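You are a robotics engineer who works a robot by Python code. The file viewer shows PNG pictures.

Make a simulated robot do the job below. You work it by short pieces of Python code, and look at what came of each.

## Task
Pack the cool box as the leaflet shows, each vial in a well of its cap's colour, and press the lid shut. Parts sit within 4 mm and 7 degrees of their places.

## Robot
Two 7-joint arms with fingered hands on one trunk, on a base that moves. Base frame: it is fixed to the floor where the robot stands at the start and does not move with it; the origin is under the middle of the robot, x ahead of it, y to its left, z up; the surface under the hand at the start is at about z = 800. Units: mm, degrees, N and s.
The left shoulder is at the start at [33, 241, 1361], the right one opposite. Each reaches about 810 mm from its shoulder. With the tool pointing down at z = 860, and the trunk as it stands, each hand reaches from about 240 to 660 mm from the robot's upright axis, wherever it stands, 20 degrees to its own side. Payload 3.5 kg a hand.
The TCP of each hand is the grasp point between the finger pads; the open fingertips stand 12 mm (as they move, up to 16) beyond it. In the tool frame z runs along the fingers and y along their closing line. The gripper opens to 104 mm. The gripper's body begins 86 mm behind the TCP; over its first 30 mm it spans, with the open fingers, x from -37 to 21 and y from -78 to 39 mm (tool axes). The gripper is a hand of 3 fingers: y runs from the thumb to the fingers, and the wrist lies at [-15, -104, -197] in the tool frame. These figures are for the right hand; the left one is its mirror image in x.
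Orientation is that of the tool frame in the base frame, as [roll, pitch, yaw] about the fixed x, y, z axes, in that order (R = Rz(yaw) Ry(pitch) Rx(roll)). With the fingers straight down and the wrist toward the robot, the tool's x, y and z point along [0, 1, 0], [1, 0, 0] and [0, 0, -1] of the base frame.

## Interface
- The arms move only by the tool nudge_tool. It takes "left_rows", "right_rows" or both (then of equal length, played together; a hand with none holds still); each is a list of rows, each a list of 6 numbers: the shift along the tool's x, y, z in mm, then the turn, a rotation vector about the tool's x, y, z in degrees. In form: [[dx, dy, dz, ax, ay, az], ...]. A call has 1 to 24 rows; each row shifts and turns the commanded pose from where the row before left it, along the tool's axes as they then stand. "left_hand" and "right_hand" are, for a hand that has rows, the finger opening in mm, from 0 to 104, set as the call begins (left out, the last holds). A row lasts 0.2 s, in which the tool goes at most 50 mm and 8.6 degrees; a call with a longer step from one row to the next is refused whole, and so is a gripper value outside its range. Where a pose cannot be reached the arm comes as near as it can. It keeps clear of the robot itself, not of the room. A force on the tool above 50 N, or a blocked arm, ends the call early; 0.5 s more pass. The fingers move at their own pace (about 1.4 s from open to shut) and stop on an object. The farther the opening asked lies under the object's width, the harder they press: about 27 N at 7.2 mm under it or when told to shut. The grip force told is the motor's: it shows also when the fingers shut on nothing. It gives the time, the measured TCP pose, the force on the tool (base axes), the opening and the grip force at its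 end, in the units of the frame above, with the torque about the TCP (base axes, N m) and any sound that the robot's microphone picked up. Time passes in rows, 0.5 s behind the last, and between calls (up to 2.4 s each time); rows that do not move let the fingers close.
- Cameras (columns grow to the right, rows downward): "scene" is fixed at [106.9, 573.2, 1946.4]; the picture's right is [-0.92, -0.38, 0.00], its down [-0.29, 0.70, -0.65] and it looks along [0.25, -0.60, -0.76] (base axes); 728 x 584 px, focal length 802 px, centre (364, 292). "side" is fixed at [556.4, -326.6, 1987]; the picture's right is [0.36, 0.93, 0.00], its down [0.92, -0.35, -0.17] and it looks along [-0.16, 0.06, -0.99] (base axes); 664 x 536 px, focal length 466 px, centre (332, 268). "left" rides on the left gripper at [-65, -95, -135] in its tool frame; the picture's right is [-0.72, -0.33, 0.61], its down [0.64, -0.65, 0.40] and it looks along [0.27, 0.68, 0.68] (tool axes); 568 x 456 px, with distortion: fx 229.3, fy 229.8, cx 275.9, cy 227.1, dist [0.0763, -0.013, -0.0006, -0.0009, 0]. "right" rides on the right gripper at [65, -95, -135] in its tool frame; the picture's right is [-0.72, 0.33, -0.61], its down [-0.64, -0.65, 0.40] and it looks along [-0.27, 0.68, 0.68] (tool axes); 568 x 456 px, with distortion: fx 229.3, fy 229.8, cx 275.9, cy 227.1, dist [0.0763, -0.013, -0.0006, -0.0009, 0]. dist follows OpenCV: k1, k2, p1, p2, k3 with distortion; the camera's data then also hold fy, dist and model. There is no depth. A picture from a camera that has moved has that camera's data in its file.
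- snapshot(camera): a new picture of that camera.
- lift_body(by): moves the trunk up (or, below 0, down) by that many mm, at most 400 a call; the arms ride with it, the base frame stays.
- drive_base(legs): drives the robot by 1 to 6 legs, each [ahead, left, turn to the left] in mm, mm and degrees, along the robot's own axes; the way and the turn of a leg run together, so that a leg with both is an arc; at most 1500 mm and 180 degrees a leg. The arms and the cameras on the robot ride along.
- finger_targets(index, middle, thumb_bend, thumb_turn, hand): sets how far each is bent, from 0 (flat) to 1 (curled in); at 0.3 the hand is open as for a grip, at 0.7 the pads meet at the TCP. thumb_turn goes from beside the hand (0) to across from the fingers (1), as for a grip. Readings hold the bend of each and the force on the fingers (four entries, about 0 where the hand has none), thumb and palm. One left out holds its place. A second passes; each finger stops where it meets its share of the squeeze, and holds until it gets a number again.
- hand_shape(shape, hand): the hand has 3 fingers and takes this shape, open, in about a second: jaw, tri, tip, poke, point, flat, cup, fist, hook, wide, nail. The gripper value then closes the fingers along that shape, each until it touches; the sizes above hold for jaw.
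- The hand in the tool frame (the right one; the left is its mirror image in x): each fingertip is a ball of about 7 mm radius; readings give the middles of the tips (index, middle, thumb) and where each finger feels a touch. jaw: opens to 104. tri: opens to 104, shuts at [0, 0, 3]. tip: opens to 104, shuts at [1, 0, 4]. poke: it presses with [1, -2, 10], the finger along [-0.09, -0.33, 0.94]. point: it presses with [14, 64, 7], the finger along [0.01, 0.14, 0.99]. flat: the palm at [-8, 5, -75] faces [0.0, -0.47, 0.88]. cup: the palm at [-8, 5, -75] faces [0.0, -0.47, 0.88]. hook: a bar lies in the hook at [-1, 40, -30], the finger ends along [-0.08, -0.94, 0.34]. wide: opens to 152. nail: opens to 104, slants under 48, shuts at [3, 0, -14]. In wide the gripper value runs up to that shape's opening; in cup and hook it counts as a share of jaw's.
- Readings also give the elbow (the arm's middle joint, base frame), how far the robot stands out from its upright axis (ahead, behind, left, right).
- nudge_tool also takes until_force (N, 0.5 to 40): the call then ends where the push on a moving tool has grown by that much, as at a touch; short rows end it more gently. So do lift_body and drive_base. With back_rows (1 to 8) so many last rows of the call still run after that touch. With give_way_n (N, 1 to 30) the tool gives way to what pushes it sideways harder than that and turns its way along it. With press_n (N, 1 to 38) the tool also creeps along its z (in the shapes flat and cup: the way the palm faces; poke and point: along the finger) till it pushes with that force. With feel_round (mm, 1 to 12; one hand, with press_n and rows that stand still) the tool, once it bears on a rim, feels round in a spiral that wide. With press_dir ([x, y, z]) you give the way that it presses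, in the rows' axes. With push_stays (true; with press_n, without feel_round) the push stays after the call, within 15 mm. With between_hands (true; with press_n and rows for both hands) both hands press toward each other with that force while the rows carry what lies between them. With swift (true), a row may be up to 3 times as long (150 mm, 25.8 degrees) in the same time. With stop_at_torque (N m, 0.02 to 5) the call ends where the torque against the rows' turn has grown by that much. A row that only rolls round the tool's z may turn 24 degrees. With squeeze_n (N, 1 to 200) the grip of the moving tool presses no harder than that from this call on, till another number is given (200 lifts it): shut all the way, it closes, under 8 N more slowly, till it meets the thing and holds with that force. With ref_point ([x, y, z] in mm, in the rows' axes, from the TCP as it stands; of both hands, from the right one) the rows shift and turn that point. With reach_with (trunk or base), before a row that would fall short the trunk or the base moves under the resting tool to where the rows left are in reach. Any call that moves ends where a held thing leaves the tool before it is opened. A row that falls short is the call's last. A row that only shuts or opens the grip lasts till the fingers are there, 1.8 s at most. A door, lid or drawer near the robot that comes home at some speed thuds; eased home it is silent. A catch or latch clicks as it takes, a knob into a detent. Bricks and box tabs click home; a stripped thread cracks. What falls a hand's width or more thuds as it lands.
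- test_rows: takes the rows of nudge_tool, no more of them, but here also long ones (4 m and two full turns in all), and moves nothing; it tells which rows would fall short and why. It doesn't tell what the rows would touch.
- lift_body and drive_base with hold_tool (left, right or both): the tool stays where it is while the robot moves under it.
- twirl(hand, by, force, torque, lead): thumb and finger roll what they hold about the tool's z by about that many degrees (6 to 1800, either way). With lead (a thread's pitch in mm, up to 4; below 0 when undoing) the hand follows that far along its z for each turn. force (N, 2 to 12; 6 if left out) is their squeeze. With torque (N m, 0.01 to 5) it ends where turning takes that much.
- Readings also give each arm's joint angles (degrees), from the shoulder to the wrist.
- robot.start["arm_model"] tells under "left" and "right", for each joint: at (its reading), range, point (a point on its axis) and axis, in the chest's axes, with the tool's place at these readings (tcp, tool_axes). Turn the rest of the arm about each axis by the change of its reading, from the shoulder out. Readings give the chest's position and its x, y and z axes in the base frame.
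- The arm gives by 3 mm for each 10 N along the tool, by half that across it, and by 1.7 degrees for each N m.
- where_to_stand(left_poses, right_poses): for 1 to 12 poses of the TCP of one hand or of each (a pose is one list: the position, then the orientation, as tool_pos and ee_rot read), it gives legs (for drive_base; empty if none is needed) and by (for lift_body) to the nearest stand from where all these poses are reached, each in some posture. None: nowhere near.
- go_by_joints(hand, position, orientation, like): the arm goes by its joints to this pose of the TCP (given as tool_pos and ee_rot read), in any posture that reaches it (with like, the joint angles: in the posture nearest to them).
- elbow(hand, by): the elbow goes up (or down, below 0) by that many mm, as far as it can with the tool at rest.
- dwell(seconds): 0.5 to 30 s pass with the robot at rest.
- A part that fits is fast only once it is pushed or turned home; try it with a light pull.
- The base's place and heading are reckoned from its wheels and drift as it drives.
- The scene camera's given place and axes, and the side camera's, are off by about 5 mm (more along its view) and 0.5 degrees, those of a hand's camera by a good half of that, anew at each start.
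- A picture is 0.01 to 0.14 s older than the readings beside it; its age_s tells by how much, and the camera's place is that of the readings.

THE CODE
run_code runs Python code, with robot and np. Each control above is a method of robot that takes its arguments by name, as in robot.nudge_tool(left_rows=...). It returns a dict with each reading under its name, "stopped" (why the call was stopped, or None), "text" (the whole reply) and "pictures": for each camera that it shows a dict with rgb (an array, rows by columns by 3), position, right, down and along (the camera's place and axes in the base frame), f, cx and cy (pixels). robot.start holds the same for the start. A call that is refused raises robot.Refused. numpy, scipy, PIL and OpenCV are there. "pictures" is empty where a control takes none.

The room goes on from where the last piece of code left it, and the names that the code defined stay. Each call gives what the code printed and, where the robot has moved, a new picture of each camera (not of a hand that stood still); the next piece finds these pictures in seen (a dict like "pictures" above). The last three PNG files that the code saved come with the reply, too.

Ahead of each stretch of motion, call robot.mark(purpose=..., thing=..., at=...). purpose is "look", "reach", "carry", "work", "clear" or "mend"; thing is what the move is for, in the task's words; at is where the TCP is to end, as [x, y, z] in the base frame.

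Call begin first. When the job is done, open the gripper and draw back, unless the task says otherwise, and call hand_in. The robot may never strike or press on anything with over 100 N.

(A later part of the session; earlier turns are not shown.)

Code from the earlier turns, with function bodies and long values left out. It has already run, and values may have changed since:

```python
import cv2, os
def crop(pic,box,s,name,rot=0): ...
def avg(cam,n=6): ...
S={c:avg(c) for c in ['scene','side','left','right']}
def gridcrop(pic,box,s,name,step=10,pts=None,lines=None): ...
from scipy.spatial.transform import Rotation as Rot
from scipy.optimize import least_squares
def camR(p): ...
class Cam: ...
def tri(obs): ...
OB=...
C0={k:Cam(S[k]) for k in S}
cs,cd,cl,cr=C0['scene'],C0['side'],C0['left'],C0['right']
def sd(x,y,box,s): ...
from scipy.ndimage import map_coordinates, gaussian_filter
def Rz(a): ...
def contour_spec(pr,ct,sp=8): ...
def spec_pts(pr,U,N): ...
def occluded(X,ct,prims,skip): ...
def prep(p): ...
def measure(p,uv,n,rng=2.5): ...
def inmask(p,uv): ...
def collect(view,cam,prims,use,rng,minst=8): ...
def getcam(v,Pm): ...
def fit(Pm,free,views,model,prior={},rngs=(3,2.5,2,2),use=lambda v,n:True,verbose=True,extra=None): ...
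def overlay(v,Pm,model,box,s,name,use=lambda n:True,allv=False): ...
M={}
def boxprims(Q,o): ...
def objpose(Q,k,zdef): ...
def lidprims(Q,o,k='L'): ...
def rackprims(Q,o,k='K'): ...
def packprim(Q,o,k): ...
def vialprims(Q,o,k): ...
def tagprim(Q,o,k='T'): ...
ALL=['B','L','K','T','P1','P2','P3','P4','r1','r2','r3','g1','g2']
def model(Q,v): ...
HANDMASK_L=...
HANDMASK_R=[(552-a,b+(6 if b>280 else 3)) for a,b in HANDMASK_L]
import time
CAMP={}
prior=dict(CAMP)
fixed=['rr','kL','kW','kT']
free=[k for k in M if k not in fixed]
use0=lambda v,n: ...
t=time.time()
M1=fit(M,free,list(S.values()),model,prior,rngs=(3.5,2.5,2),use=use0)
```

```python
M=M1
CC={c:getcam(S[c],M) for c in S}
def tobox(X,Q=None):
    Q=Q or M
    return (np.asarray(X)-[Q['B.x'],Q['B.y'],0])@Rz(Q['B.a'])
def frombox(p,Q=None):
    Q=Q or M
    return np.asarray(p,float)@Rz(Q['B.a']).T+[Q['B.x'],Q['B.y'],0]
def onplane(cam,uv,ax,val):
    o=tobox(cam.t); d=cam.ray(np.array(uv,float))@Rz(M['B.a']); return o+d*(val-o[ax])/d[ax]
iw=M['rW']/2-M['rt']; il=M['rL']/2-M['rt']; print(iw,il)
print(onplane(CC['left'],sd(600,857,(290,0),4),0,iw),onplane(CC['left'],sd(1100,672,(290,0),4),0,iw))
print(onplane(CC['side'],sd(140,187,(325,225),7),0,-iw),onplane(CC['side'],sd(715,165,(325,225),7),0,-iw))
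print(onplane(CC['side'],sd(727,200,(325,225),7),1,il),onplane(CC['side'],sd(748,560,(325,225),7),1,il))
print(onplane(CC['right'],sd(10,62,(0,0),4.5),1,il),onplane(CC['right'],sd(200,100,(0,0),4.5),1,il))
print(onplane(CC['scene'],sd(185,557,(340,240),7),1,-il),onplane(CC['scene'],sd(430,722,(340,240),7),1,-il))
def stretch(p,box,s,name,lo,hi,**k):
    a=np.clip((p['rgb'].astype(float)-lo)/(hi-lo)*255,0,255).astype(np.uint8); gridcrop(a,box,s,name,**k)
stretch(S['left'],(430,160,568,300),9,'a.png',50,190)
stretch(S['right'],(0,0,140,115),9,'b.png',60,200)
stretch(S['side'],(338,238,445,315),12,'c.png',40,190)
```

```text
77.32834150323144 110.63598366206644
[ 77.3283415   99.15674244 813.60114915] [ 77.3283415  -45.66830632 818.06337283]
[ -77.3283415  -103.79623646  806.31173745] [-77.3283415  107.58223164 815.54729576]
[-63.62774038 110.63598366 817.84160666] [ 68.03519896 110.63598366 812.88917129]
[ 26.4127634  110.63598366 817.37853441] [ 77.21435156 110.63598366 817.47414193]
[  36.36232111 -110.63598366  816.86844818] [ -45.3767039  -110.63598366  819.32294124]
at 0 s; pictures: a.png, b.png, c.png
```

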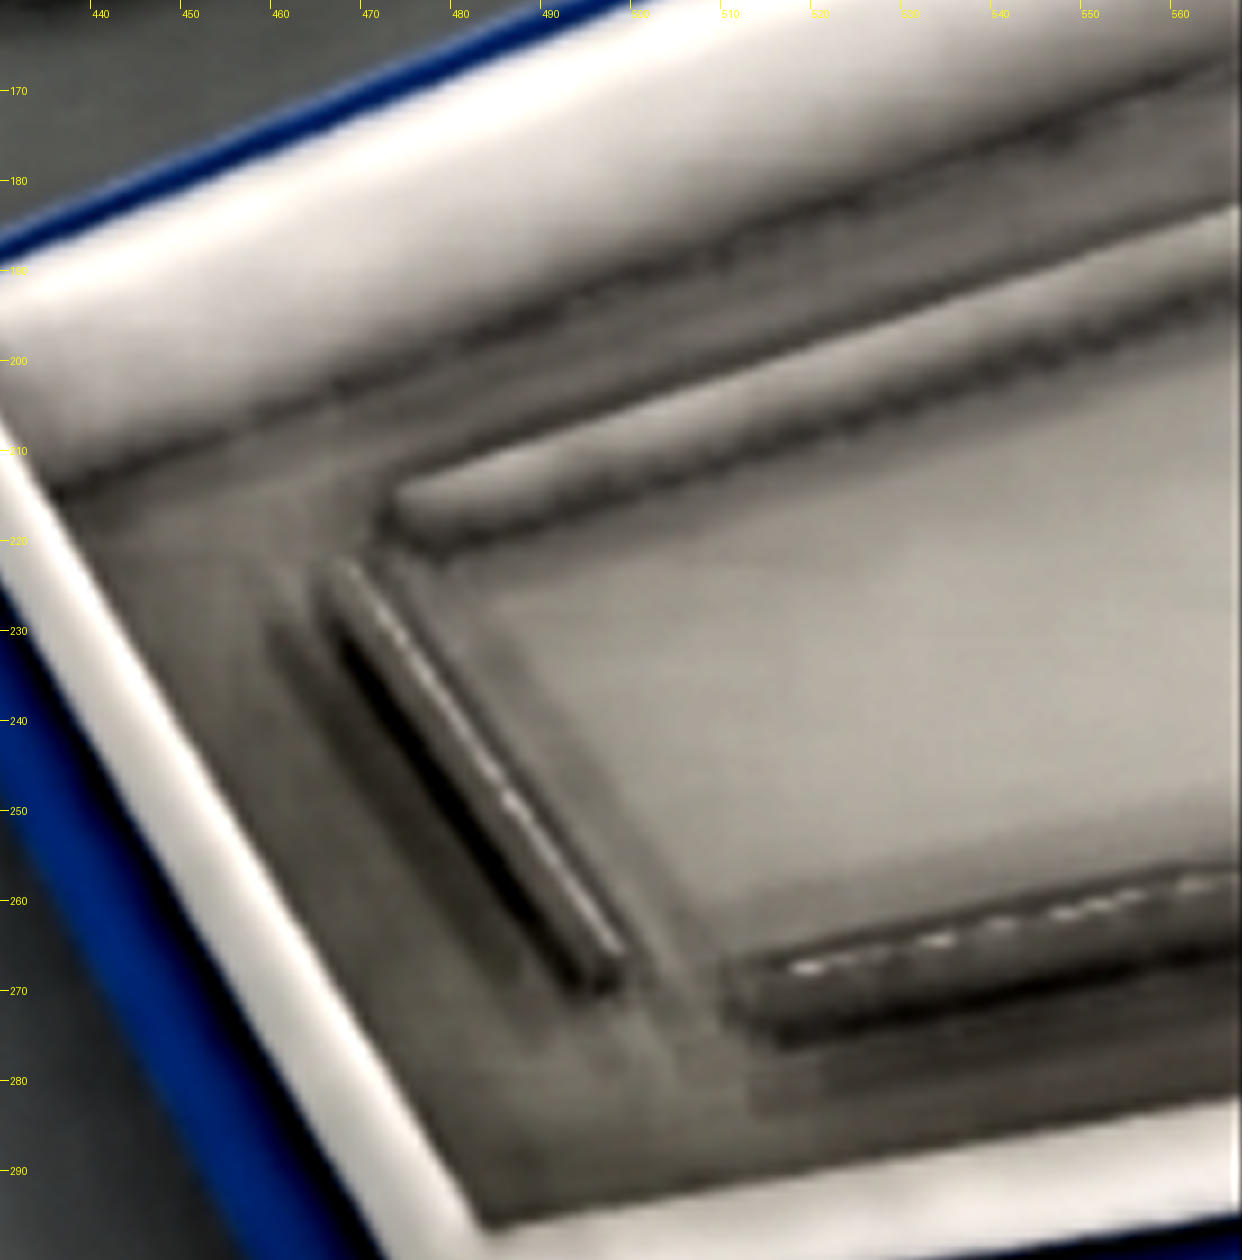

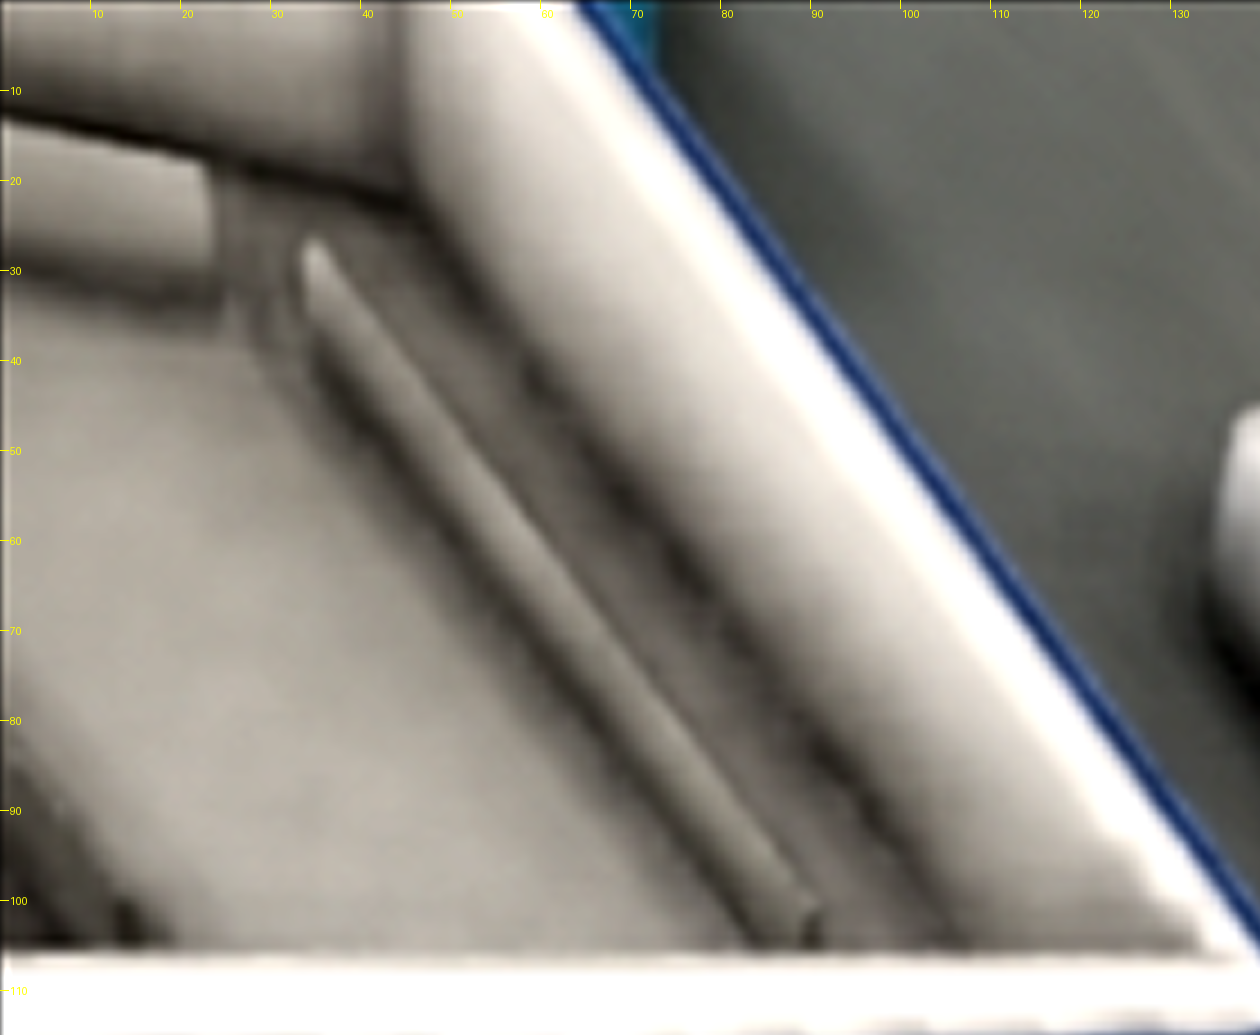

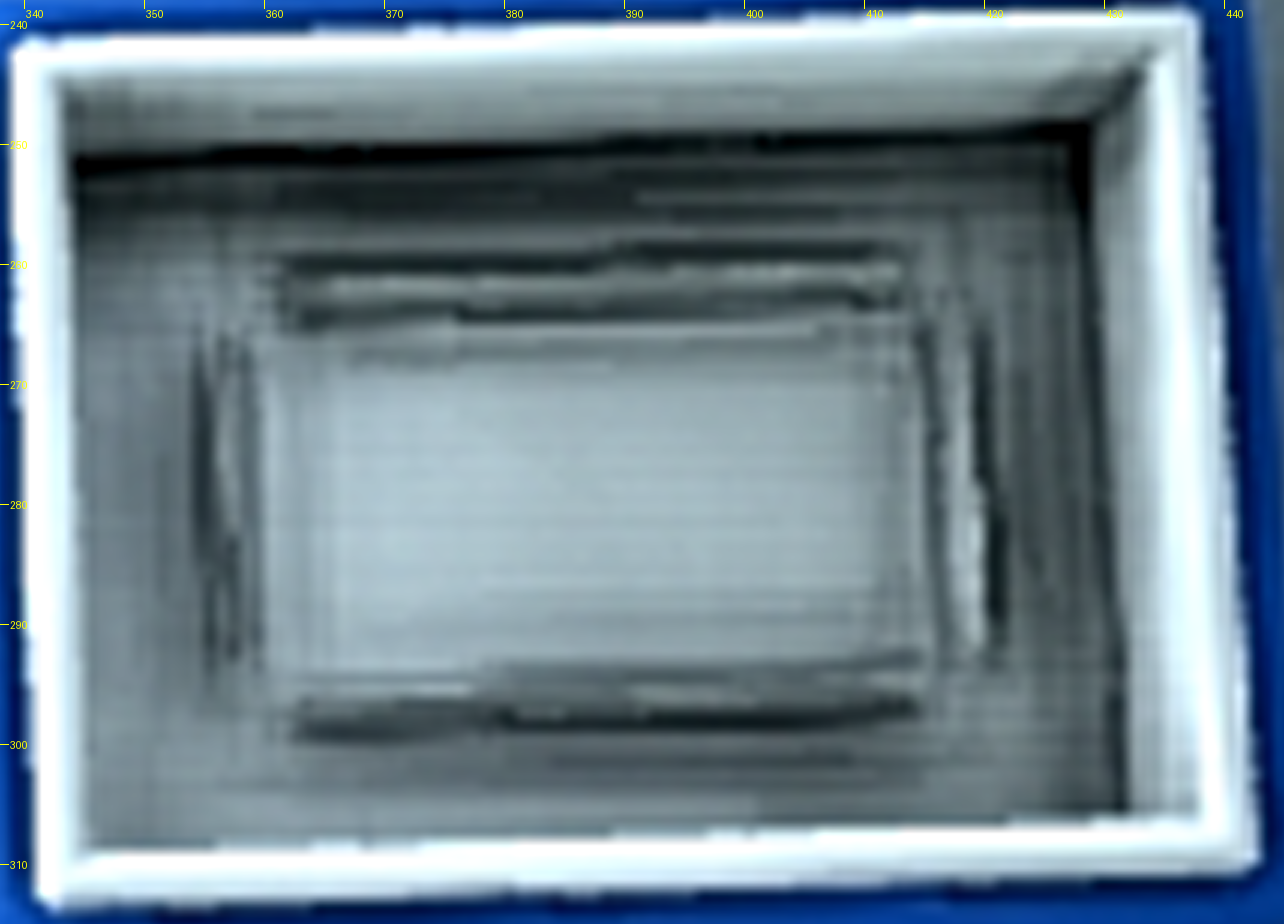

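```python
L_=lambda x,y:(CC['left'],sd(x,y,(430,160),9)); R_=lambda x,y:(CC['right'],sd(x,y,(0,0),9)); D_=lambda x,y:(CC['side'],sd(x,y,(338,238),12))
print('far rib left top',tobox(tri([L_(395,492),R_(312,240)])))
print('left rib far top',tobox(tri([L_(348,562),R_(205,163)])))
print('left rib far bot',tobox(onplane(*R_(215,300),2,817)*0+frombox(onplane(*R_(215,300),2,817))))
for nm,o in [('near rib left top',L_(735,968)),('left rib near top',L_(622,955)),('far rib right top',R_(815,908)),('near rib top right',(CC['scene'],sd(312,732,(340,240),7)))]:
    print(nm,[onplane(*o,2,z).round(1) for z in(835,839,843)])
# rack base
for c,uv in [('side',sd(886,352,(135,220),7.5)),('side',sd(1300,212,(135,220),7.5)),('side',sd(1377,432,(135,220),7.5)),('side',sd(963,573,(135,220),7.5))]:
    print((CC[c].atz(np.array(uv),805)-[M['K.x'],M['K.y'],0])@Rz(M['K.a']))
for o in [[(CC['right'],sd(165,925,(0,0),4.5)),(CC['scene'],sd(787,630,(340,240),7)),(CC['side'],sd(1300,212,(135,220),7.5))],[(CC['right'],sd(612,1218,(0,0),4.5)),(CC['scene'],sd(970,232,(340,240),7)),(CC['side'],sd(886,352,(135,220),7.5))]]:
    print((tri(o)-[M['K.x'],M['K.y'],0])@Rz(M['K.a']))
def ori(h): return [180,0,90+h]   # h: heading of the tool's y (thumb->fingers)
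def wts(**k):
    r=robot.where_to_stand(**k); return r['text']
print(wts(left_poses=[[558,146,875]+ori(-110.5),[652,47,875]+ori(-19.7)]))
print(wts(right_poses=[[749,-431,875]+ori(69)]))
print(wts(right_poses=[[751,-521,855]+ori(39)]))
print(wts(left_poses=[[787,-139,850]+ori(-19)]))
print(wts(right_poses=[[748,-278,885]+ori(71)]))
print(wts(left_poses=[[748,-278,885]+ori(-109)]))
print(wts(right_poses=[[138,-661,850]+ori(-19),[287,-594,875]+ori(5)]))
```

```text
far rib left top [ 43.63281741  66.47971575 842.00964282]
left rib far top [ 34.68149262  76.82963261 843.36548907]
left rib far bot [ 35.71402202  79.56265788 817.        ]
near rib left top [array([-39.5,  65.6, 835. ]), array([-40.5,  66.2, 839. ]), array([-41.5,  66.9, 843. ])]
left rib near top [array([-34.3,  75.4, 835. ]), array([-35.4,  76. , 839. ]), array([-36.5,  76.5, 843. ])]
far rib right top [array([ 47.9, -58.8, 835. ]), array([ 45.6, -62.4, 839. ]), array([ 43.4, -65.9, 843. ])]
near rib top right [array([-32.7, -79.7, 835. ]), array([-34.6, -77.4, 839. ]), array([-36.4, -75.1, 843. ])]
[-40.70362008 -75.7678347  805.        ]
[-40.57458123  74.5122235  805.        ]
[ 41.08966424  74.74899858 805.        ]
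[ 40.72595877 -74.02710137 805.        ]
[-40.53404069  74.07896107 808.94665291]
[-39.68935374 -73.57655258 810.38505409]
legs: [[75.0, 0.0, 0.0]]
by: -200.0
legs: [[150.0, -150.0, 0.0], [0.0, 0.0, 30.0]]
by: -200.0
legs: [[150.0, -150.0, 0.0], [0.0, 0.0, 15.0]]
by: -200.0
legs: [[150.0, -150.0, 0.0], [0.0, 0.0, -15.0]]
by: -200.0
legs: [[150.0, -75.0, 0.0], [0.0, 0.0, 15.0]]
by: -200.0
legs: [[150.0, -150.0, 0.0], [0.0, 0.0, -60.0]]
by: -100.0
legs: []
by: -100.0
at 0 s; pictures: scene, side
```

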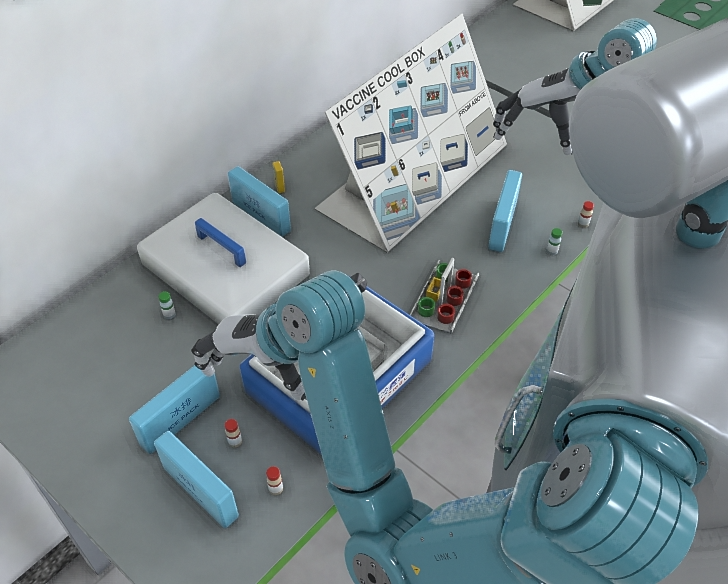

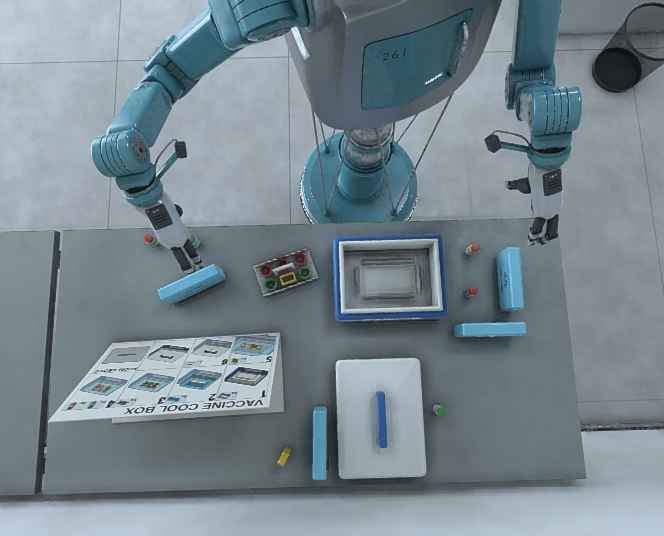

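```python
for x in (600,640,680,720,760,800):
    print(x,wts(right_poses=[[x,-241,860]+ori(0)]).replace('\n',' | ')[:80])
for z in (700,500):
  for x in (640,700,760,820):
    print(z,x,wts(right_poses=[[x,-241,z]+ori(0)]).replace('\n',' | ')[:80])
gridcrop(S['side'],(220,0,520,240),4.5,'a.png',20)
gridcrop(S['scene'],(470,0,728,584),2.4,'b.png',20)
```

```text
600 legs: [] | by: -200.0
640 legs: [] | by: -200.0
680 legs: [] | by: -300.0
720 legs: [[150.0, 0.0, 0.0]] | by: -100.0
760 legs: [[75.0, 0.0, 0.0]] | by: -300.0
800 legs: [[150.0, 75.0, 0.0]] | by: -300.0
700 640 legs: [] | by: -300.0
700 700 legs: [] | by: -400.0
700 760 legs: [[0.0, 0.0, 15.0]] | by: -400.0
700 820 legs: [[75.0, 75.0, 0.0], [0.0, 0.0, 15.0]] | by: -400.0
500 640 legs: [] | by: -400.0
500 700 legs: [[0.0, 0.0, 15.0]] | by: -400.0
500 760 legs: [[75.0, 75.0, 0.0], [0.0, 0.0, 15.0]] | by: -400.0
500 820 legs: [[75.0, 75.0, 0.0], [0.0, 0.0, 30.0]] | by: -400.0
at 0 s; pictures: scene, side, a.png, b.png
```

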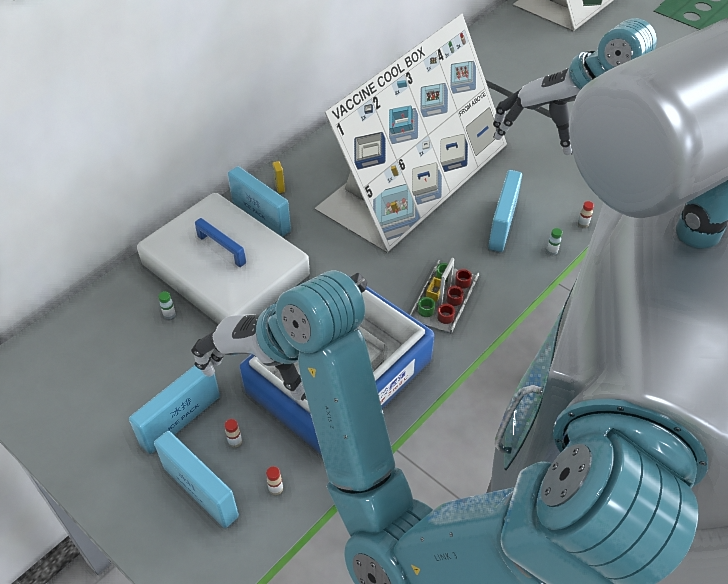

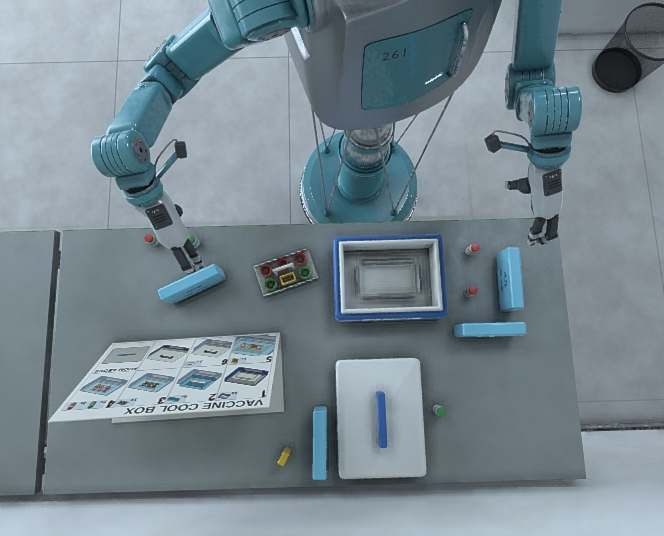

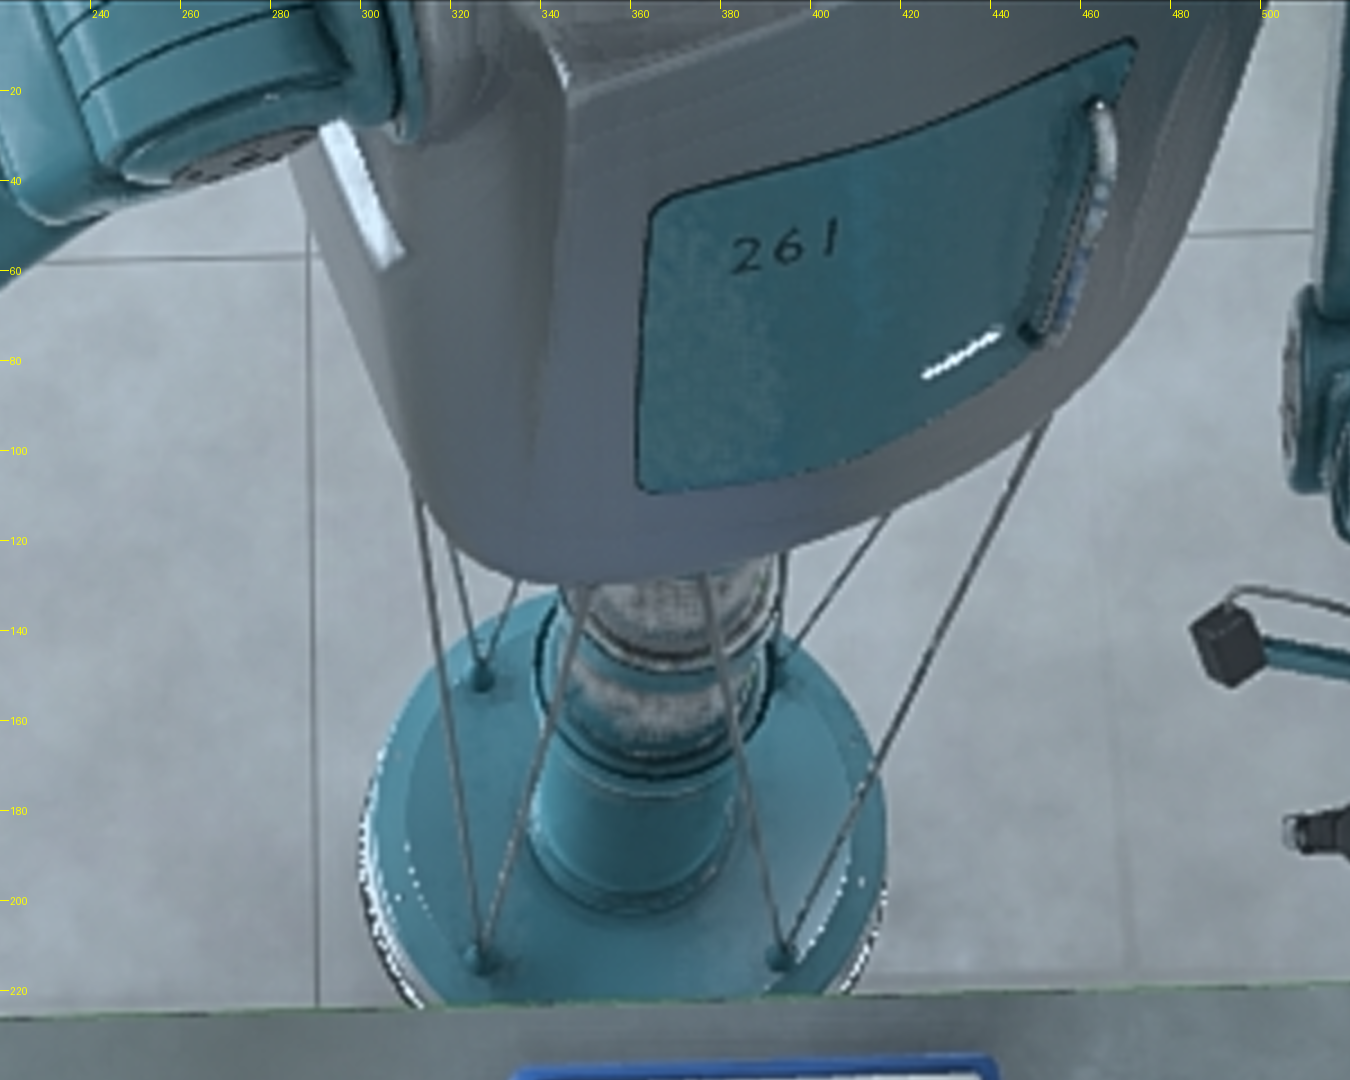

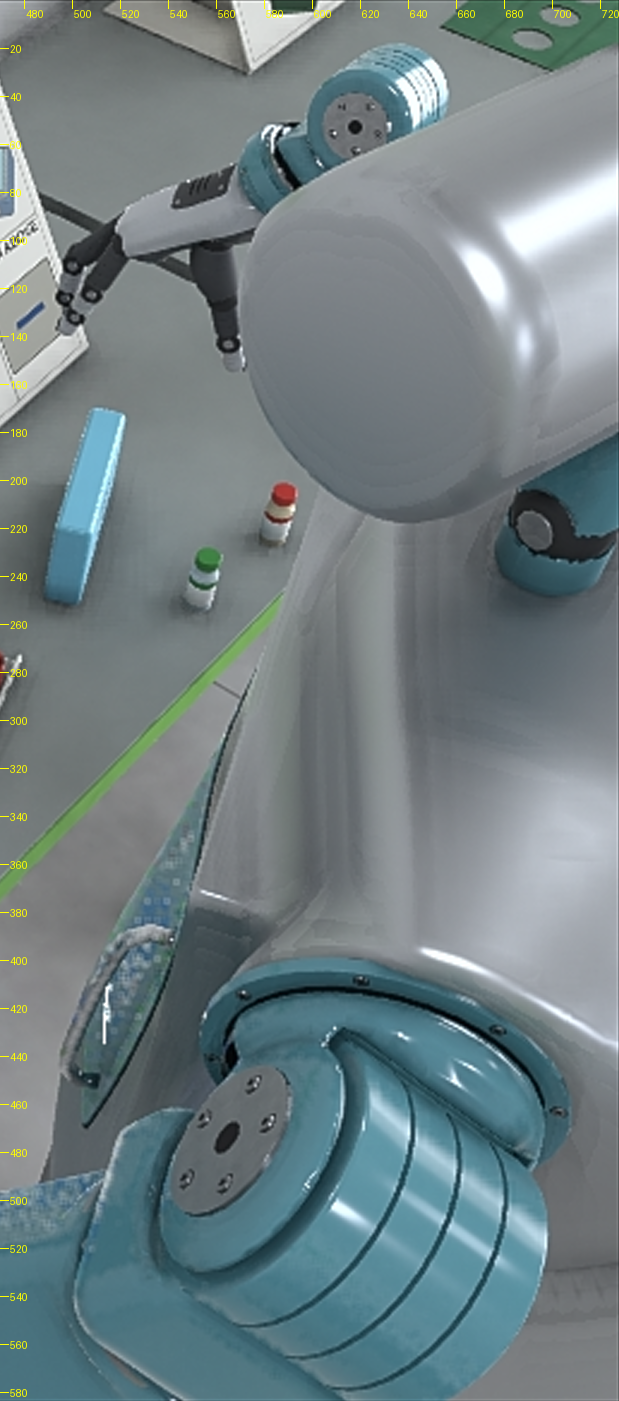

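```python
D_=lambda x,y:(CC['side'],sd(x,y,(220,0),4.5)); E_=lambda x,y:(CC['scene'],sd(x,y,(470,0),2.4))
for nm,o in dict(htop=[D_(1097,105),E_(170,935)],hbot=[D_(1033,335),E_(92,1080)]).items():
    X=tri(o); print(nm,X.round(),[(c.proj(X)-uv).round(1) for c,uv in o])
for x in (110,120,130,140,150):
    d=CC['side'].ray(np.array(sd(700,575,(220,0),4.5))); print(x,(CC['side'].t+d*(x-CC['side'].t[0])/d[0]).round())
for z in (150,200,250,300):
    print(z,[CC['side'].atz(np.array(sd(a,b,(220,0),4.5)),z).round()[:2] for a,b in [(483,955),(783,950),(481,675),(780,665),(360,860),(887,860)]])
AM=robot.start['arm_model']
def fk(side,q):
    m=AM[side]; R=np.eye(3); t=np.zeros(3); pts=[];axs=[]
    for p,a,q0,qi in zip(m['point'],m['axis'],m['at'],q):
        p=np.array(p);a=np.array(a)/np.linalg.norm(a)
        pts.append(R@p+t);axs.append(R@a)
        Ri=Rot.from_rotvec(a*np.radians(qi-q0)).as_matrix()
        t=t+R@(p-Ri@p); R=R@Ri
    T=np.array(m['tool_axes']).T
    return R@np.array(m['tcp'])+t,R@T,np.array(pts),np.array(axs)
st=robot.start
Rc=np.array(st['chest axes']).T; pc=np.array(st['chest position'])
for s in('left','right'):
    p,R,pts,_=fk(s,st[s+'_joint angles']); print(pc+Rc@p,st[s+'_tool_pos'],(Rc@R).round(3),pc+Rc@pts[3],st[s+'_elbow'])
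    print(np.linalg.norm(pts[3]-pts[1]),np.linalg.norm(pts[5]-pts[3]),R.T@(pts[5]-p),R.T@_[6])
```

```text
htop [ 115.   87. 1259.] [array([-0.5, -0.6]), array([-1.3,  0.3])]
hbot [ 130.   89. 1127.] [array([-0.6, -0.6]), array([-1.5,  0.2])]
110 [110. -46. 951.]
120 [120. -52. 974.]
130 [130. -58. 998.]
140 [ 140.  -64. 1021.]
150 [ 150.  -71. 1044.]
150 [array([  38., -149.]), array([131., 107.]), array([-215.,  -55.]), array([-125.,  209.]), array([ -86., -222.]), array([ 86., 228.])]
200 [array([  52., -154.]), array([143.,  95.]), array([-194.,  -62.]), array([-106.,  194.]), array([ -69., -225.]), array([ 99., 213.])]
250 [array([  66., -159.]), array([154.,  83.]), array([-173.,  -70.]), array([-88., 179.]), array([ -51., -228.]), array([111., 198.])]
300 [array([  80., -164.]), array([166.,  72.]), array([-152.,  -77.]), array([-69., 165.]), array([ -34., -231.]), array([124., 183.])]
[ 444.75974204  105.15066555 1123.70277123] [446.1, 105.5, 1124.1] [[ 0.     1.    -0.001]
 [ 1.    -0.     0.   ]
 [ 0.    -0.001 -1.   ]] [ 201.72454855  239.8616256  1109.45671014] [200.7, 238.2, 1111.3]
303.011782560646 279.91479711132286 [  15.09147399 -104.38461614 -197.27822538] [ 2.20107747e-05 -6.01749029e-01 -7.98661619e-01]
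[ 251.80397385 -519.58675627 1083.36949341] [252.6, -520.2, 1083.1] [[-0.     1.     0.   ]
 [ 1.     0.    -0.001]
 [-0.001  0.    -1.   ]] [ -69.66673841 -424.13458847 1142.45491129] [-68.3, -424.2, 1143.3]
302.9979066015945 279.8984452570615 [ -15.06949665 -104.47122077 -197.29909942] [-4.06720243e-05  6.01783732e-01  7.98639999e-01]
at 0 s; pictures: none, as the robot has not moved
```

```python
TA=-19.2
def t2b(u,v,z=0): return Rz(TA)@np.array([u,v,z],float)
def b2t(p): return Rz(-TA)@np.array(p,float)
def Rtool(h,lean=0,pitch=0):
    # h: base heading of tool y; lean about tool y, pitch about tool x
    return Rz(90+h)@np.diag([1.,-1,-1])@Rot.from_euler('y',lean,degrees=True).as_matrix()@Rot.from_euler('x',pitch,degrees=True).as_matrix()
def rv(a,t): return Rot.from_rotvec(np.asarray(a)*t).as_matrix()
class Arm:
    def __init__(s,side):
        s.side=side; p,R,pts,ax=fk(side,np.zeros(7)); s.p0,s.R0,s.pts,s.ax=p,R,pts,ax
        s.rng=np.array(AM[side]['range']); s.wt=R.T@(pts[5]-p)
for sd_ in('left','right'):
    a=Arm(sd_); print(a.pts.round(0).tolist(),a.ax.round(2).tolist(),a.R0.round(2).tolist())
for k in ['B','P1','P2','P3','P4','L','T','K','r1','r2','r3','g1','g2']:
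    print(k,b2t([M[k+'.x'],M[k+'.y'],0]).round(1)[:2],round(M.get(k+'.a',TA)-TA,1))
for uv in [(283,30),(298,70),(312,105),(322,120),(335,128),(350,129),(400,119),(450,93),(480,60)]:
    print(uv,[CC['side'].atz(np.array(uv,float),z).round()[:2].tolist() for z in(950,1000,1100,1200)])
print([b2t(CC['side'].atz(np.array(uv,float),798)).round() for uv in [(100,229.5),(300,224.8),(520,218.3),(60,493),(580,478)]])
```

```text
[[20.0, 174.0, 0.0], [20.0, 241.0, 0.0], [20.0, 241.0, -90.0], [49.0, 241.0, -302.0], [20.0, 241.0, -391.0], [20.0, 241.0, -580.0], [20.0, 241.0, -635.0]] [[0.0, -1.0, 0.0], [1.0, 0.0, -0.0], [-0.0, 0.0, 1.0], [0.0, -1.0, 0.0], [-0.0, -0.0, 1.0], [0.0, -1.0, -0.0], [-0.0, -0.0, 1.0]] [[-0.0, 0.8, -0.6], [1.0, 0.0, 0.0], [0.0, -0.6, -0.8]]
[[20.0, -174.0, 0.0], [20.0, -240.0, 0.0], [20.0, -240.0, -90.0], [49.0, -240.0, -302.0], [20.0, -240.0, -391.0], [20.0, -241.0, -580.0], [20.0, -241.0, -635.0]] [[0.0, -1.0, 0.0], [-1.0, 0.0, 0.0], [-0.0, -0.0, -1.0], [0.0, -1.0, 0.0], [-0.0, -0.0, -1.0], [0.0, -1.0, 0.0], [-0.0, -0.0, -1.0]] [[-0.0, 0.8, -0.6], [1.0, -0.0, -0.0], [-0.0, -0.6, -0.8]]
B [465.4  18.8] 0.0
P1 [478.7 321.8] -1.3
P2 [600.7 259. ] 89.5
P3 [ 466.4 -467.1] 114.1
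P4 [ 849.1 -161. ] -1.9
L [798.3 -16.7] 89.9
T [ 880.7 -245.5] -31.6
K [ 436.9 -238.8] 17.5
r1 [395.2 240.6] 0.0
r2 [504.1 226.7] 0.0
r3 [ 347.4 -578.8] 0.0
g1 [789.3 127.8] 0.0
g2 [ 352.9 -473.8] 0.0
(283, 30) [[-214.0, -163.0], [-177.0, -171.0], [-103.0, -187.0], [-28.0, -203.0]]
(298, 70) [[-98.0, -166.0], [-67.0, -174.0], [-4.0, -189.0], [59.0, -205.0]]
(312, 105) [[0.0, -166.0], [27.0, -174.0], [81.0, -190.0], [134.0, -205.0]]
(322, 120) [[45.0, -158.0], [70.0, -166.0], [119.0, -182.0], [168.0, -199.0]]
(335, 128) [[75.0, -136.0], [99.0, -145.0], [145.0, -164.0], [191.0, -182.0]]
(350, 129) [[91.0, -103.0], [113.0, -114.0], [158.0, -136.0], [203.0, -157.0]]
(400, 119) [[109.0, 18.0], [131.0, 1.0], [174.0, -32.0], [217.0, -65.0]]
(450, 93) [[90.0, 157.0], [113.0, 133.0], [157.0, 87.0], [202.0, 40.0]]
(480, 60) [[36.0, 260.0], [61.0, 232.0], [111.0, 175.0], [161.0, 119.0]]
[array([ 308., -727.,  798.]), array([ 310., -201.,  798.]), array([310., 381., 798.]), array([ 956., -787.,  798.]), array([959., 462., 798.])]
at 0 s; pictures: none, as the robot has not moved
```

```python
ARM={s:Arm(s) for s in('left','right')}
def ik_all(side,p,R,n=48):
    """p,R in chest frame; returns list of (q,elbow)"""
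    A=ARM[side]; sg=1 if side=='left' else -1
    Sh=A.pts[1]; W=p+R@A.wt; d=W-Sh; L=np.linalg.norm(d)
    e0=A.pts[3]-Sh; f0=A.pts[5]-A.pts[3]; a=np.linalg.norm(e0); b=np.linalg.norm(f0)
    c=(L*L-a*a-b*b)/(2*a*b)
    if c>1: return np.zeros((0,7)),np.zeros((0,3)),L
    off=np.arctan2(e0[0],-e0[2])-np.arctan2(f0[0],-f0[2])
    q4=np.arccos(max(-1,c))+off
    R4=rv([0,-1,0],q4); w0=e0+R4@f0
    Rb=Rot.align_vectors([d/L],[w0/np.linalg.norm(w0)])[0]
    Ru=Rot.from_rotvec(np.outer(np.linspace(0,2*np.pi,n,endpoint=False),d/L))*Rb
    e=Ru.as_euler('YXZ'); q1=-e[:,0]; q2=sg*e[:,1]; q3=sg*e[:,2]
    Rw=(Ru*Rot.from_matrix(R4)).inv()*Rot.from_matrix(R@A.R0.T)
    w=Rw.as_euler('ZYZ'); Q=[]
    wrap=lambda x:(x+np.pi)%(2*np.pi)-np.pi
    for fl in(0,1):
        a5,a6,a7=(w[:,0],w[:,1],w[:,2]) if fl==0 else (wrap(w[:,0]+np.pi),-w[:,1],wrap(w[:,2]+np.pi))
        Q.append(np.degrees(np.stack([q1,q2,q3,np.full(n,q4),sg*a5,-a6,sg*a7],1)))
    E=Sh+Ru.apply(e0)
    return np.concatenate(Q),np.concatenate([E,E]),L
def margin(side,Q,E):
    A=ARM[side]; sg=1 if side=='left' else -1
    m=np.minimum(Q-A.rng[:,0],A.rng[:,1]-Q).min(1)
    dx=np.maximum(abs(E[:,0])-70,0); dy=np.maximum(abs(E[:,1])-105,0)
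    clear=np.hypot(dx,dy)-60-55
    return np.minimum(m,clear/2)
def chest(ub,vb,hd,by):
    R=Rz(TA+hd)@Rc; return t2b(ub,vb)+Rz(TA+hd)@pc+[0,0,by],R
def best(side,pt,h,stand,lean=0,branch=True):
    c,R=chest(*stand); Q,E,L=ik_all(side,R.T@(t2b(*pt)-c),R.T@Rtool(h+TA,lean))
    if len(Q)==0: return -99,L,None
    m=margin(side,Q,E); m=np.where((Q[:,5]>0)&branch,-90,m); m=np.where((c+E@R.T)[:,2]<980,-90,m); i=m.argmax(); return m[i],L,Q[i]
import warnings; warnings.filterwarnings('ignore')
Q,E,L=ik_all('right',Rc.T@(np.array(st['right_tool_pos'])-pc),Rc.T@Rtool(0),360); i=abs(Q-st['right_joint angles']).sum(1).argmin(); print(Q[i].round(1),st['right_joint angles'])
Q,E,L=ik_all('left',Rc.T@(np.array(st['left_tool_pos'])-pc),Rc.T@Rtool(0),360); i=abs(Q-st['left_joint angles']).sum(1).argmin(); print(Q[i].round(1),st['left_joint angles'])
bu,bv=465.4,18.8
POS={'P1':('left',(479,322,870),-91,0),'P1s':('left',(bu,bv+94,895),-90,0),'P1sup':('left',(bu,bv+94,990),-90,0),'P2':('left',(601,259,870),0,0),'P2s':('left',(bu+61,bv,895),0,0),'P2sup':('left',(bu+61,bv,990),0,0),
'P3':('right',(466,-467,870),24,0),'P3s':('right',(bu-61,bv,895),0,0),'P3sup':('right',(bu-61,bv,990),0,0),'P3far':('right',(bu+61,bv,990),0,0),
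'P4':('right',(849,-161,870),88,0),'P4l':('right',(849,-161,870),88,-20),'P4l+':('right',(849,-161,870),88,20),'P4s':('right',(bu,bv-94,990),90,0),
'K':('right',(437,-239,875),17.5,0),'K180':('right',(437,-239,875),197.5,0),'Ks180':('right',(bu,bv,895),180,0),'Ks180up':('right',(bu,bv,1000),180,0),'Ks0':('right',(bu,bv,1000),0,0),
'r1':('left',(395,241,845),-53,0),'r2':('left',(504,227,845),-53,0),'r3':('right',(347,-579,845),20,0),'g2':('right',(353,-474,845),20,0),'g1':('right',(789,128,845),35,0),'g1L':('left',(789,128,845),-10,0),
'wFL':('left',(bu+19,bv+46,950),-53,0),'wFM':('left',(bu+19,bv,950),-90,0),'wFR':('right',(bu+19,bv-46,950),53,0),'wNL':('right',(bu-19,bv+46,950),53,0),'wNR':('right',(bu-19,bv-46,950),127,0),
'T':('right',(881,-245,850),-32,0),'Ts':('right',(bu-19,bv,960),90,0),'L':('right',(798,-17,880),90,0),'Ls':('right',(bu,bv,990),0,0),'Ls180':('right',(bu,bv,990),180,0)}
stands=[(0,0,19.2,-150),(125,0,19.2,-150),(125,0,35,-150),(125,0,45,-150),(125,-60,45,-150),(125,0,45,-50),(125,60,19.2,-200)]
print(' '*8,stands)
for k,(s,p,h,l) in POS.items():
    print('%-8s'%k,s[0],' '.join('%4.0f/%3.0f   '%best(s,p,h,sd_,l)[:2] for sd_ in stands))
```

```text
[-26.7  32.9  59.6 123.3  64.2 -88.  -17.8] [-26.4, 32.6, 59.8, 123.6, 64.0, -88.4, -18.0]
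[  31.5    2.7  -27.2  121.6   -1.2 -113.6   26.8] [31.2, 2.4, -27.1, 121.8, -1.6, -113.7, 26.5]
         [(0, 0, 19.2, -150), (125, 0, 19.2, -150), (125, 0, 35, -150), (125, 0, 45, -150), (125, -60, 45, -150), (125, 0, 45, -50), (125, 60, 19.2, -200)]
P1       l  -99/593      45/481      37/545     -99/586     -99/612     -99/618      49/448   
P1s      l   28/542      45/421      28/481      14/517      19/523       9/548      41/417   
P1sup    l   31/530      41/405      29/467      15/504      21/510      14/518      41/413   
P2       l   27/565      52/445      30/507      14/544      16/556       3/579      47/431   
P2s      l   12/526      23/418       8/462      -1/486       8/470      -1/520      12/440   
P2sup    l   13/513      23/402       8/447      -2/472       8/455      -1/487      12/435   
P3       r   40/431      29/367      25/383      23/407      17/352      24/452      26/404   
P3s      r   18/314       5/259      -4/218      -9/193       2/243       7/266     -10/186   
P3sup    r   13/292      -1/231     -11/184     -17/154      -5/213      -8/196     -13/175   
P3far    r   35/383      12/290      -2/226     -11/185       0/236      -3/221       3/248   
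P4       r  -99/766     -99/644     -99/595      30/573      39/564     -99/606     -99/642   
P4l      r  -99/700      23/579      58/531      59/511      65/500      49/548      27/576   
P4l+     r  -99/834     -99/712     -99/663     -99/641     -99/632     -99/673     -99/710   
P4s      r   32/373       3/249      -9/192     -14/167     -14/166      -6/206       3/248   
K        r   10/279     -10/188     -11/182      -8/197     -16/161       9/276     -10/189   
K180     r   24/445      21/329      10/280       5/259       4/255      15/324      15/312   
Ks180    r   26/537      38/435      32/371      22/332      31/368      34/379      35/391   
Ks180up  r   19/524      30/418      27/352      17/310      26/349      22/330      26/387   
Ks0      r   23/334       4/254      -8/196     -16/157      -4/216      -9/194      -6/207   
r1       l   50/438      22/330      36/389      47/427      51/450      43/475      13/295   
r2       l   41/535      45/421      41/482      26/520      28/538      18/560      38/395   
r3       r   33/468      25/446      20/482      17/514      18/459      24/555      21/487   
g2       r   29/381      22/351      16/385      12/417       0/363      13/466      15/387   
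g1       r  -99/682      28/575      61/511      61/474      64/503      64/518      46/536   
g1L      l  -99/760     -99/639     -99/698     -99/731     -99/731     -99/760     -99/638   
wFL      l   31/493      32/371      27/429      16/461      23/461      15/485      34/384   
wFM      l   12/563      33/443      13/498      -0/530       7/525      -3/551      23/458   
wFR      r   25/344      -1/230     -14/168     -21/135     -16/158      -7/202      -7/202   
wNL      r   26/348       5/256      -9/195     -17/156      -6/205      -4/217      -6/206   
wNR      r   45/432      18/315       4/252      -4/218       1/238       7/265      13/292   
T        r  -99/694      30/573      57/522      60/497      53/494      54/538      39/563   
Ts       r   34/379       7/267      -7/202     -15/165      -8/195      -3/219       1/237   
L        r  -99/722     -99/601      52/543      53/513      57/520      49/548     -99/585   
Ls       r   23/335       4/255      -8/197     -16/159      -4/216      -8/200      -6/206   
Ls180    r   20/524      31/419      27/352      17/311      26/349      22/334      27/386
at 0 s; pictures: none, as the robot has not moved
```

```python
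def sc(side,pt,h,stand,lean=0):
    m,L,q=best(side,pt,h,stand,lean); return min(m,(572-L)/1.0)
def task(stand3,picks,places,arms=('left','right'),bys=(-50,-150)):
    r=(-999,None)
    for s in arms:
        a=max((sc(s,p,h,stand3+(by,),l*(1 if s=='right' else -1)),by,h,l) for p,h,l in picks for by in bys)
        if a[0]<r[0]: continue
        b=max((min(sc(s,p,h,stand3+(by,)),sc(s,(p[0],p[1],p[2]+90),h,stand3+(by,))),by,h) for p,h in places for by in bys)
        if min(a[0],b[0])>r[0]: r=(min(a[0],b[0]),s[0],a[1:],b[1:])
    return r
two=lambda p,h,ls=(0,):[(p,hh,l) for hh in(h,h-180) for l in ls]
twop=lambda p,h:[(p,h),(p,h-180)]
anyh=lambda p:[(p,h,0) for h in(-60,-20,20,60)]
TK={'P1':(two((479,322,870),89),twop((bu,bv+94,895),90)),
'P2':(two((601,259,870),0),[((bu+61,bv,895),0)]),
'P3':(two((466,-467,870),24),[((bu-61,bv,895),0)]),
'P4':(two((849,-161,870),88,(0,-15)),twop((bu,bv-94,895),90)),
'K':(two((437,-239,875),17.5),twop((bu,bv,895),0)),
'r1':(anyh((395,241,845)),twop((bu+19,bv+46,870),127)),
'r2':(anyh((504,227,845)),twop((bu+19,bv,870),90)),
'r3':(anyh((347,-579,845)),twop((bu+19,bv-46,870),53)),
'g2':(anyh((353,-474,845)),twop((bu-19,bv-46,870),127)),
'g1':(anyh((789,128,845)),twop((bu-19,bv+46,870),53)),
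'T':([((881,-245,850),-32,0)],twop((bu-19,bv,875),90)),
'L':(two((798,-17,880),90,(0,)),twop((bu,bv,950),0))}
t=time.time(); RES=[]
for hd in(-35,-20,0,20,35,50):
    for vb in(-300,-225,-150,-75,0,75):
        r={k:task((125,vb,hd),*v) for k,v in TK.items()}
        RES.append((hd,vb,r)); print(hd,vb,' '.join('%s:%s%d'%(k,v[1],v[0]) for k,v in r.items()))
print(time.time()-t)
```

```text
-35 -300 P1:l16 P2:l1 P3:l-6 P4:l8 K:l22 r1:l22 r2:l17 r3:l23 g2:l6 g1:l27 T:l20 L:l18
-35 -225 P1:l20 P2:l-7 P3:l-17 P4:l2 K:l17 r1:l12 r2:l16 r3:l15 g2:l7 g1:l19 T:l10 L:l13
-35 -150 P1:l13 P2:l-10 P3:r-16 P4:l12 K:l16 r1:l13 r2:l9 r3:l1 g2:l13 g1:l14 T:l-2 L:l12
-35 -75 P1:l4 P2:l-8 P3:r-2 P4:l2 K:l20 r1:l18 r2:l15 r3:r8 g2:l8 g1:l10 T:l-99 L:l15
-35 0 P1:l6 P2:l0 P3:r10 P4:l-99 K:l27 r1:l14 r2:l19 r3:r20 g2:r4 g1:l10 T:l-99 L:l23
-35 75 P1:l19 P2:l11 P3:r22 P4:l-99 K:r19 r1:l12 r2:l17 r3:r31 g2:r14 g1:l14 T:l-115 L:l6
-20 -300 P1:l19 P2:l4 P3:l-10 P4:l-99 K:l18 r1:l25 r2:l27 r3:l15 g2:l15 g1:l25 T:l-99 L:l9
-20 -225 P1:l22 P2:l-1 P3:l-17 P4:l-99 K:l25 r1:l14 r2:l21 r3:l1 g2:l19 g1:l25 T:l-99 L:l0
-20 -150 P1:l17 P2:l-1 P3:r-8 P4:l-99 K:l29 r1:l19 r2:l16 r3:r9 g2:l7 g1:l21 T:l-99 L:l-99
-20 -75 P1:l11 P2:l2 P3:r5 P4:l-99 K:l30 r1:l22 r2:l15 r3:r23 g2:r12 g1:l19 T:l-99 L:l-99
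-20 0 P1:l15 P2:l11 P3:r15 P4:l-99 K:r18 r1:l18 r2:l18 r3:r34 g2:r24 g1:l21 T:l-132 L:l-99
-20 75 P1:l13 P2:l24 P3:r16 P4:l-117 K:r27 r1:l13 r2:l25 r3:r37 g2:r36 g1:l27 T:r-158 L:l-99
0 -300 P1:l42 P2:l16 P3:l-4 P4:l-102 K:l22 r1:l34 r2:l43 r3:l0 g2:l16 g1:l-6 T:l-101 L:l-99
0 -225 P1:l39 P2:l13 P3:r-11 P4:l-106 K:l27 r1:l25 r2:l36 r3:r15 g2:r8 g1:l10 T:l-118 L:l-99
0 -150 P1:l31 P2:l14 P3:r3 P4:r-107 K:l18 r1:l19 r2:l32 r3:r29 g2:r23 g1:l17 T:r-102 L:l-99
0 -75 P1:l26 P2:l19 P3:r11 P4:r-99 K:r17 r1:l18 r2:l33 r3:r31 g2:r35 g1:l14 T:r-99 L:l-101
0 0 P1:l25 P2:l28 P3:r16 P4:r-99 K:r24 r1:l20 r2:l37 r3:r23 g2:r39 g1:l4 T:r-99 L:r-107
0 75 P1:l29 P2:l25 P3:r4 P4:r-102 K:r21 r1:l22 r2:l39 r3:r18 g2:r39 g1:l-8 T:r-99 L:r-99
20 -300 P1:l32 P2:l12 P3:r-9 P4:r-99 K:l21 r1:l53 r2:l45 r3:r19 g2:r14 g1:l-99 T:r-99 L:r-137
20 -225 P1:l40 P2:l31 P3:r5 P4:r-99 K:l16 r1:l44 r2:l52 r3:r24 g2:r16 g1:l-99 T:r-99 L:r-99
20 -150 P1:l33 P2:l32 P3:r11 P4:r-99 K:r22 r1:l38 r2:l47 r3:r25 g2:r22 g1:l-99 T:r-99 L:r-99
20 -75 P1:l38 P2:l34 P3:r16 P4:r-99 K:r33 r1:l36 r2:l42 r3:r22 g2:r26 g1:l-99 T:r-5 L:r-99
20 0 P1:l44 P2:l22 P3:r5 P4:r-99 K:r33 r1:l39 r2:l31 r3:r25 g2:r24 g1:r2 T:r1 L:r-99
20 75 P1:l36 P2:l8 P3:r-6 P4:r-99 K:r28 r1:r33 r2:l18 r3:r24 g2:r20 g1:r26 T:r-1 L:r-99
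35 -300 P1:l12 P2:l-99 P3:r6 P4:r-8 K:l20 r1:l52 r2:l24 r3:r16 g2:r11 g1:r-134 T:r-99 L:r-99
35 -225 P1:l32 P2:l-5 P3:r14 P4:r14 K:r29 r1:l49 r2:l34 r3:r19 g2:r18 g1:r-99 T:r13 L:r-99
35 -150 P1:l36 P2:l26 P3:r14 P4:r18 K:r30 r1:l44 r2:l29 r3:r20 g2:r22 g1:r-99 T:r22 L:r-6
35 -75 P1:l30 P2:l20 P3:r7 P4:r22 K:r25 r1:l36 r2:l21 r3:r23 g2:r18 g1:r21 T:r20 L:r16
35 0 P1:l26 P2:l8 P3:r-2 P4:r12 K:r24 r1:r27 r2:r19 r3:r28 g2:r11 g1:r30 T:r22 L:r28
35 75 P1:r21 P2:r-4 P3:r-14 P4:r2 K:r17 r1:r20 r2:r20 r3:r22 g2:r9 g1:r29 T:r15 L:r19
50 -300 P1:l-99 P2:l-107 P3:r18 P4:r18 K:r32 r1:l5 r2:l1 r3:r29 g2:r15 g1:r-99 T:r38 L:r-99
50 -225 P1:l-99 P2:l-99 P3:r12 P4:r22 K:r26 r1:l25 r2:r27 r3:r24 g2:r25 g1:r-99 T:r22 L:r19
50 -150 P1:r26 P2:r4 P3:r4 P4:r24 K:r20 r1:r31 r2:r17 r3:r25 g2:r15 g1:r28 T:r22 L:r39
50 -75 P1:r17 P2:r5 P3:r2 P4:r12 K:r17 r1:r23 r2:r23 r3:r29 g2:r13 g1:r31 T:r24 L:r25
50 0 P1:r22 P2:l-5 P3:r-9 P4:r0 K:r16 r1:r14 r2:r20 r3:r19 g2:r2 g1:r30 T:r16 L:r14
50 75 P1:r20 P2:r-14 P3:r-18 P4:r0 K:r11 r1:r9 r2:r8 r3:r10 g2:r3 g1:r16 T:r3 L:r6
6.5783491134643555
at 0 s; pictures: none, as the robot has not moved
```

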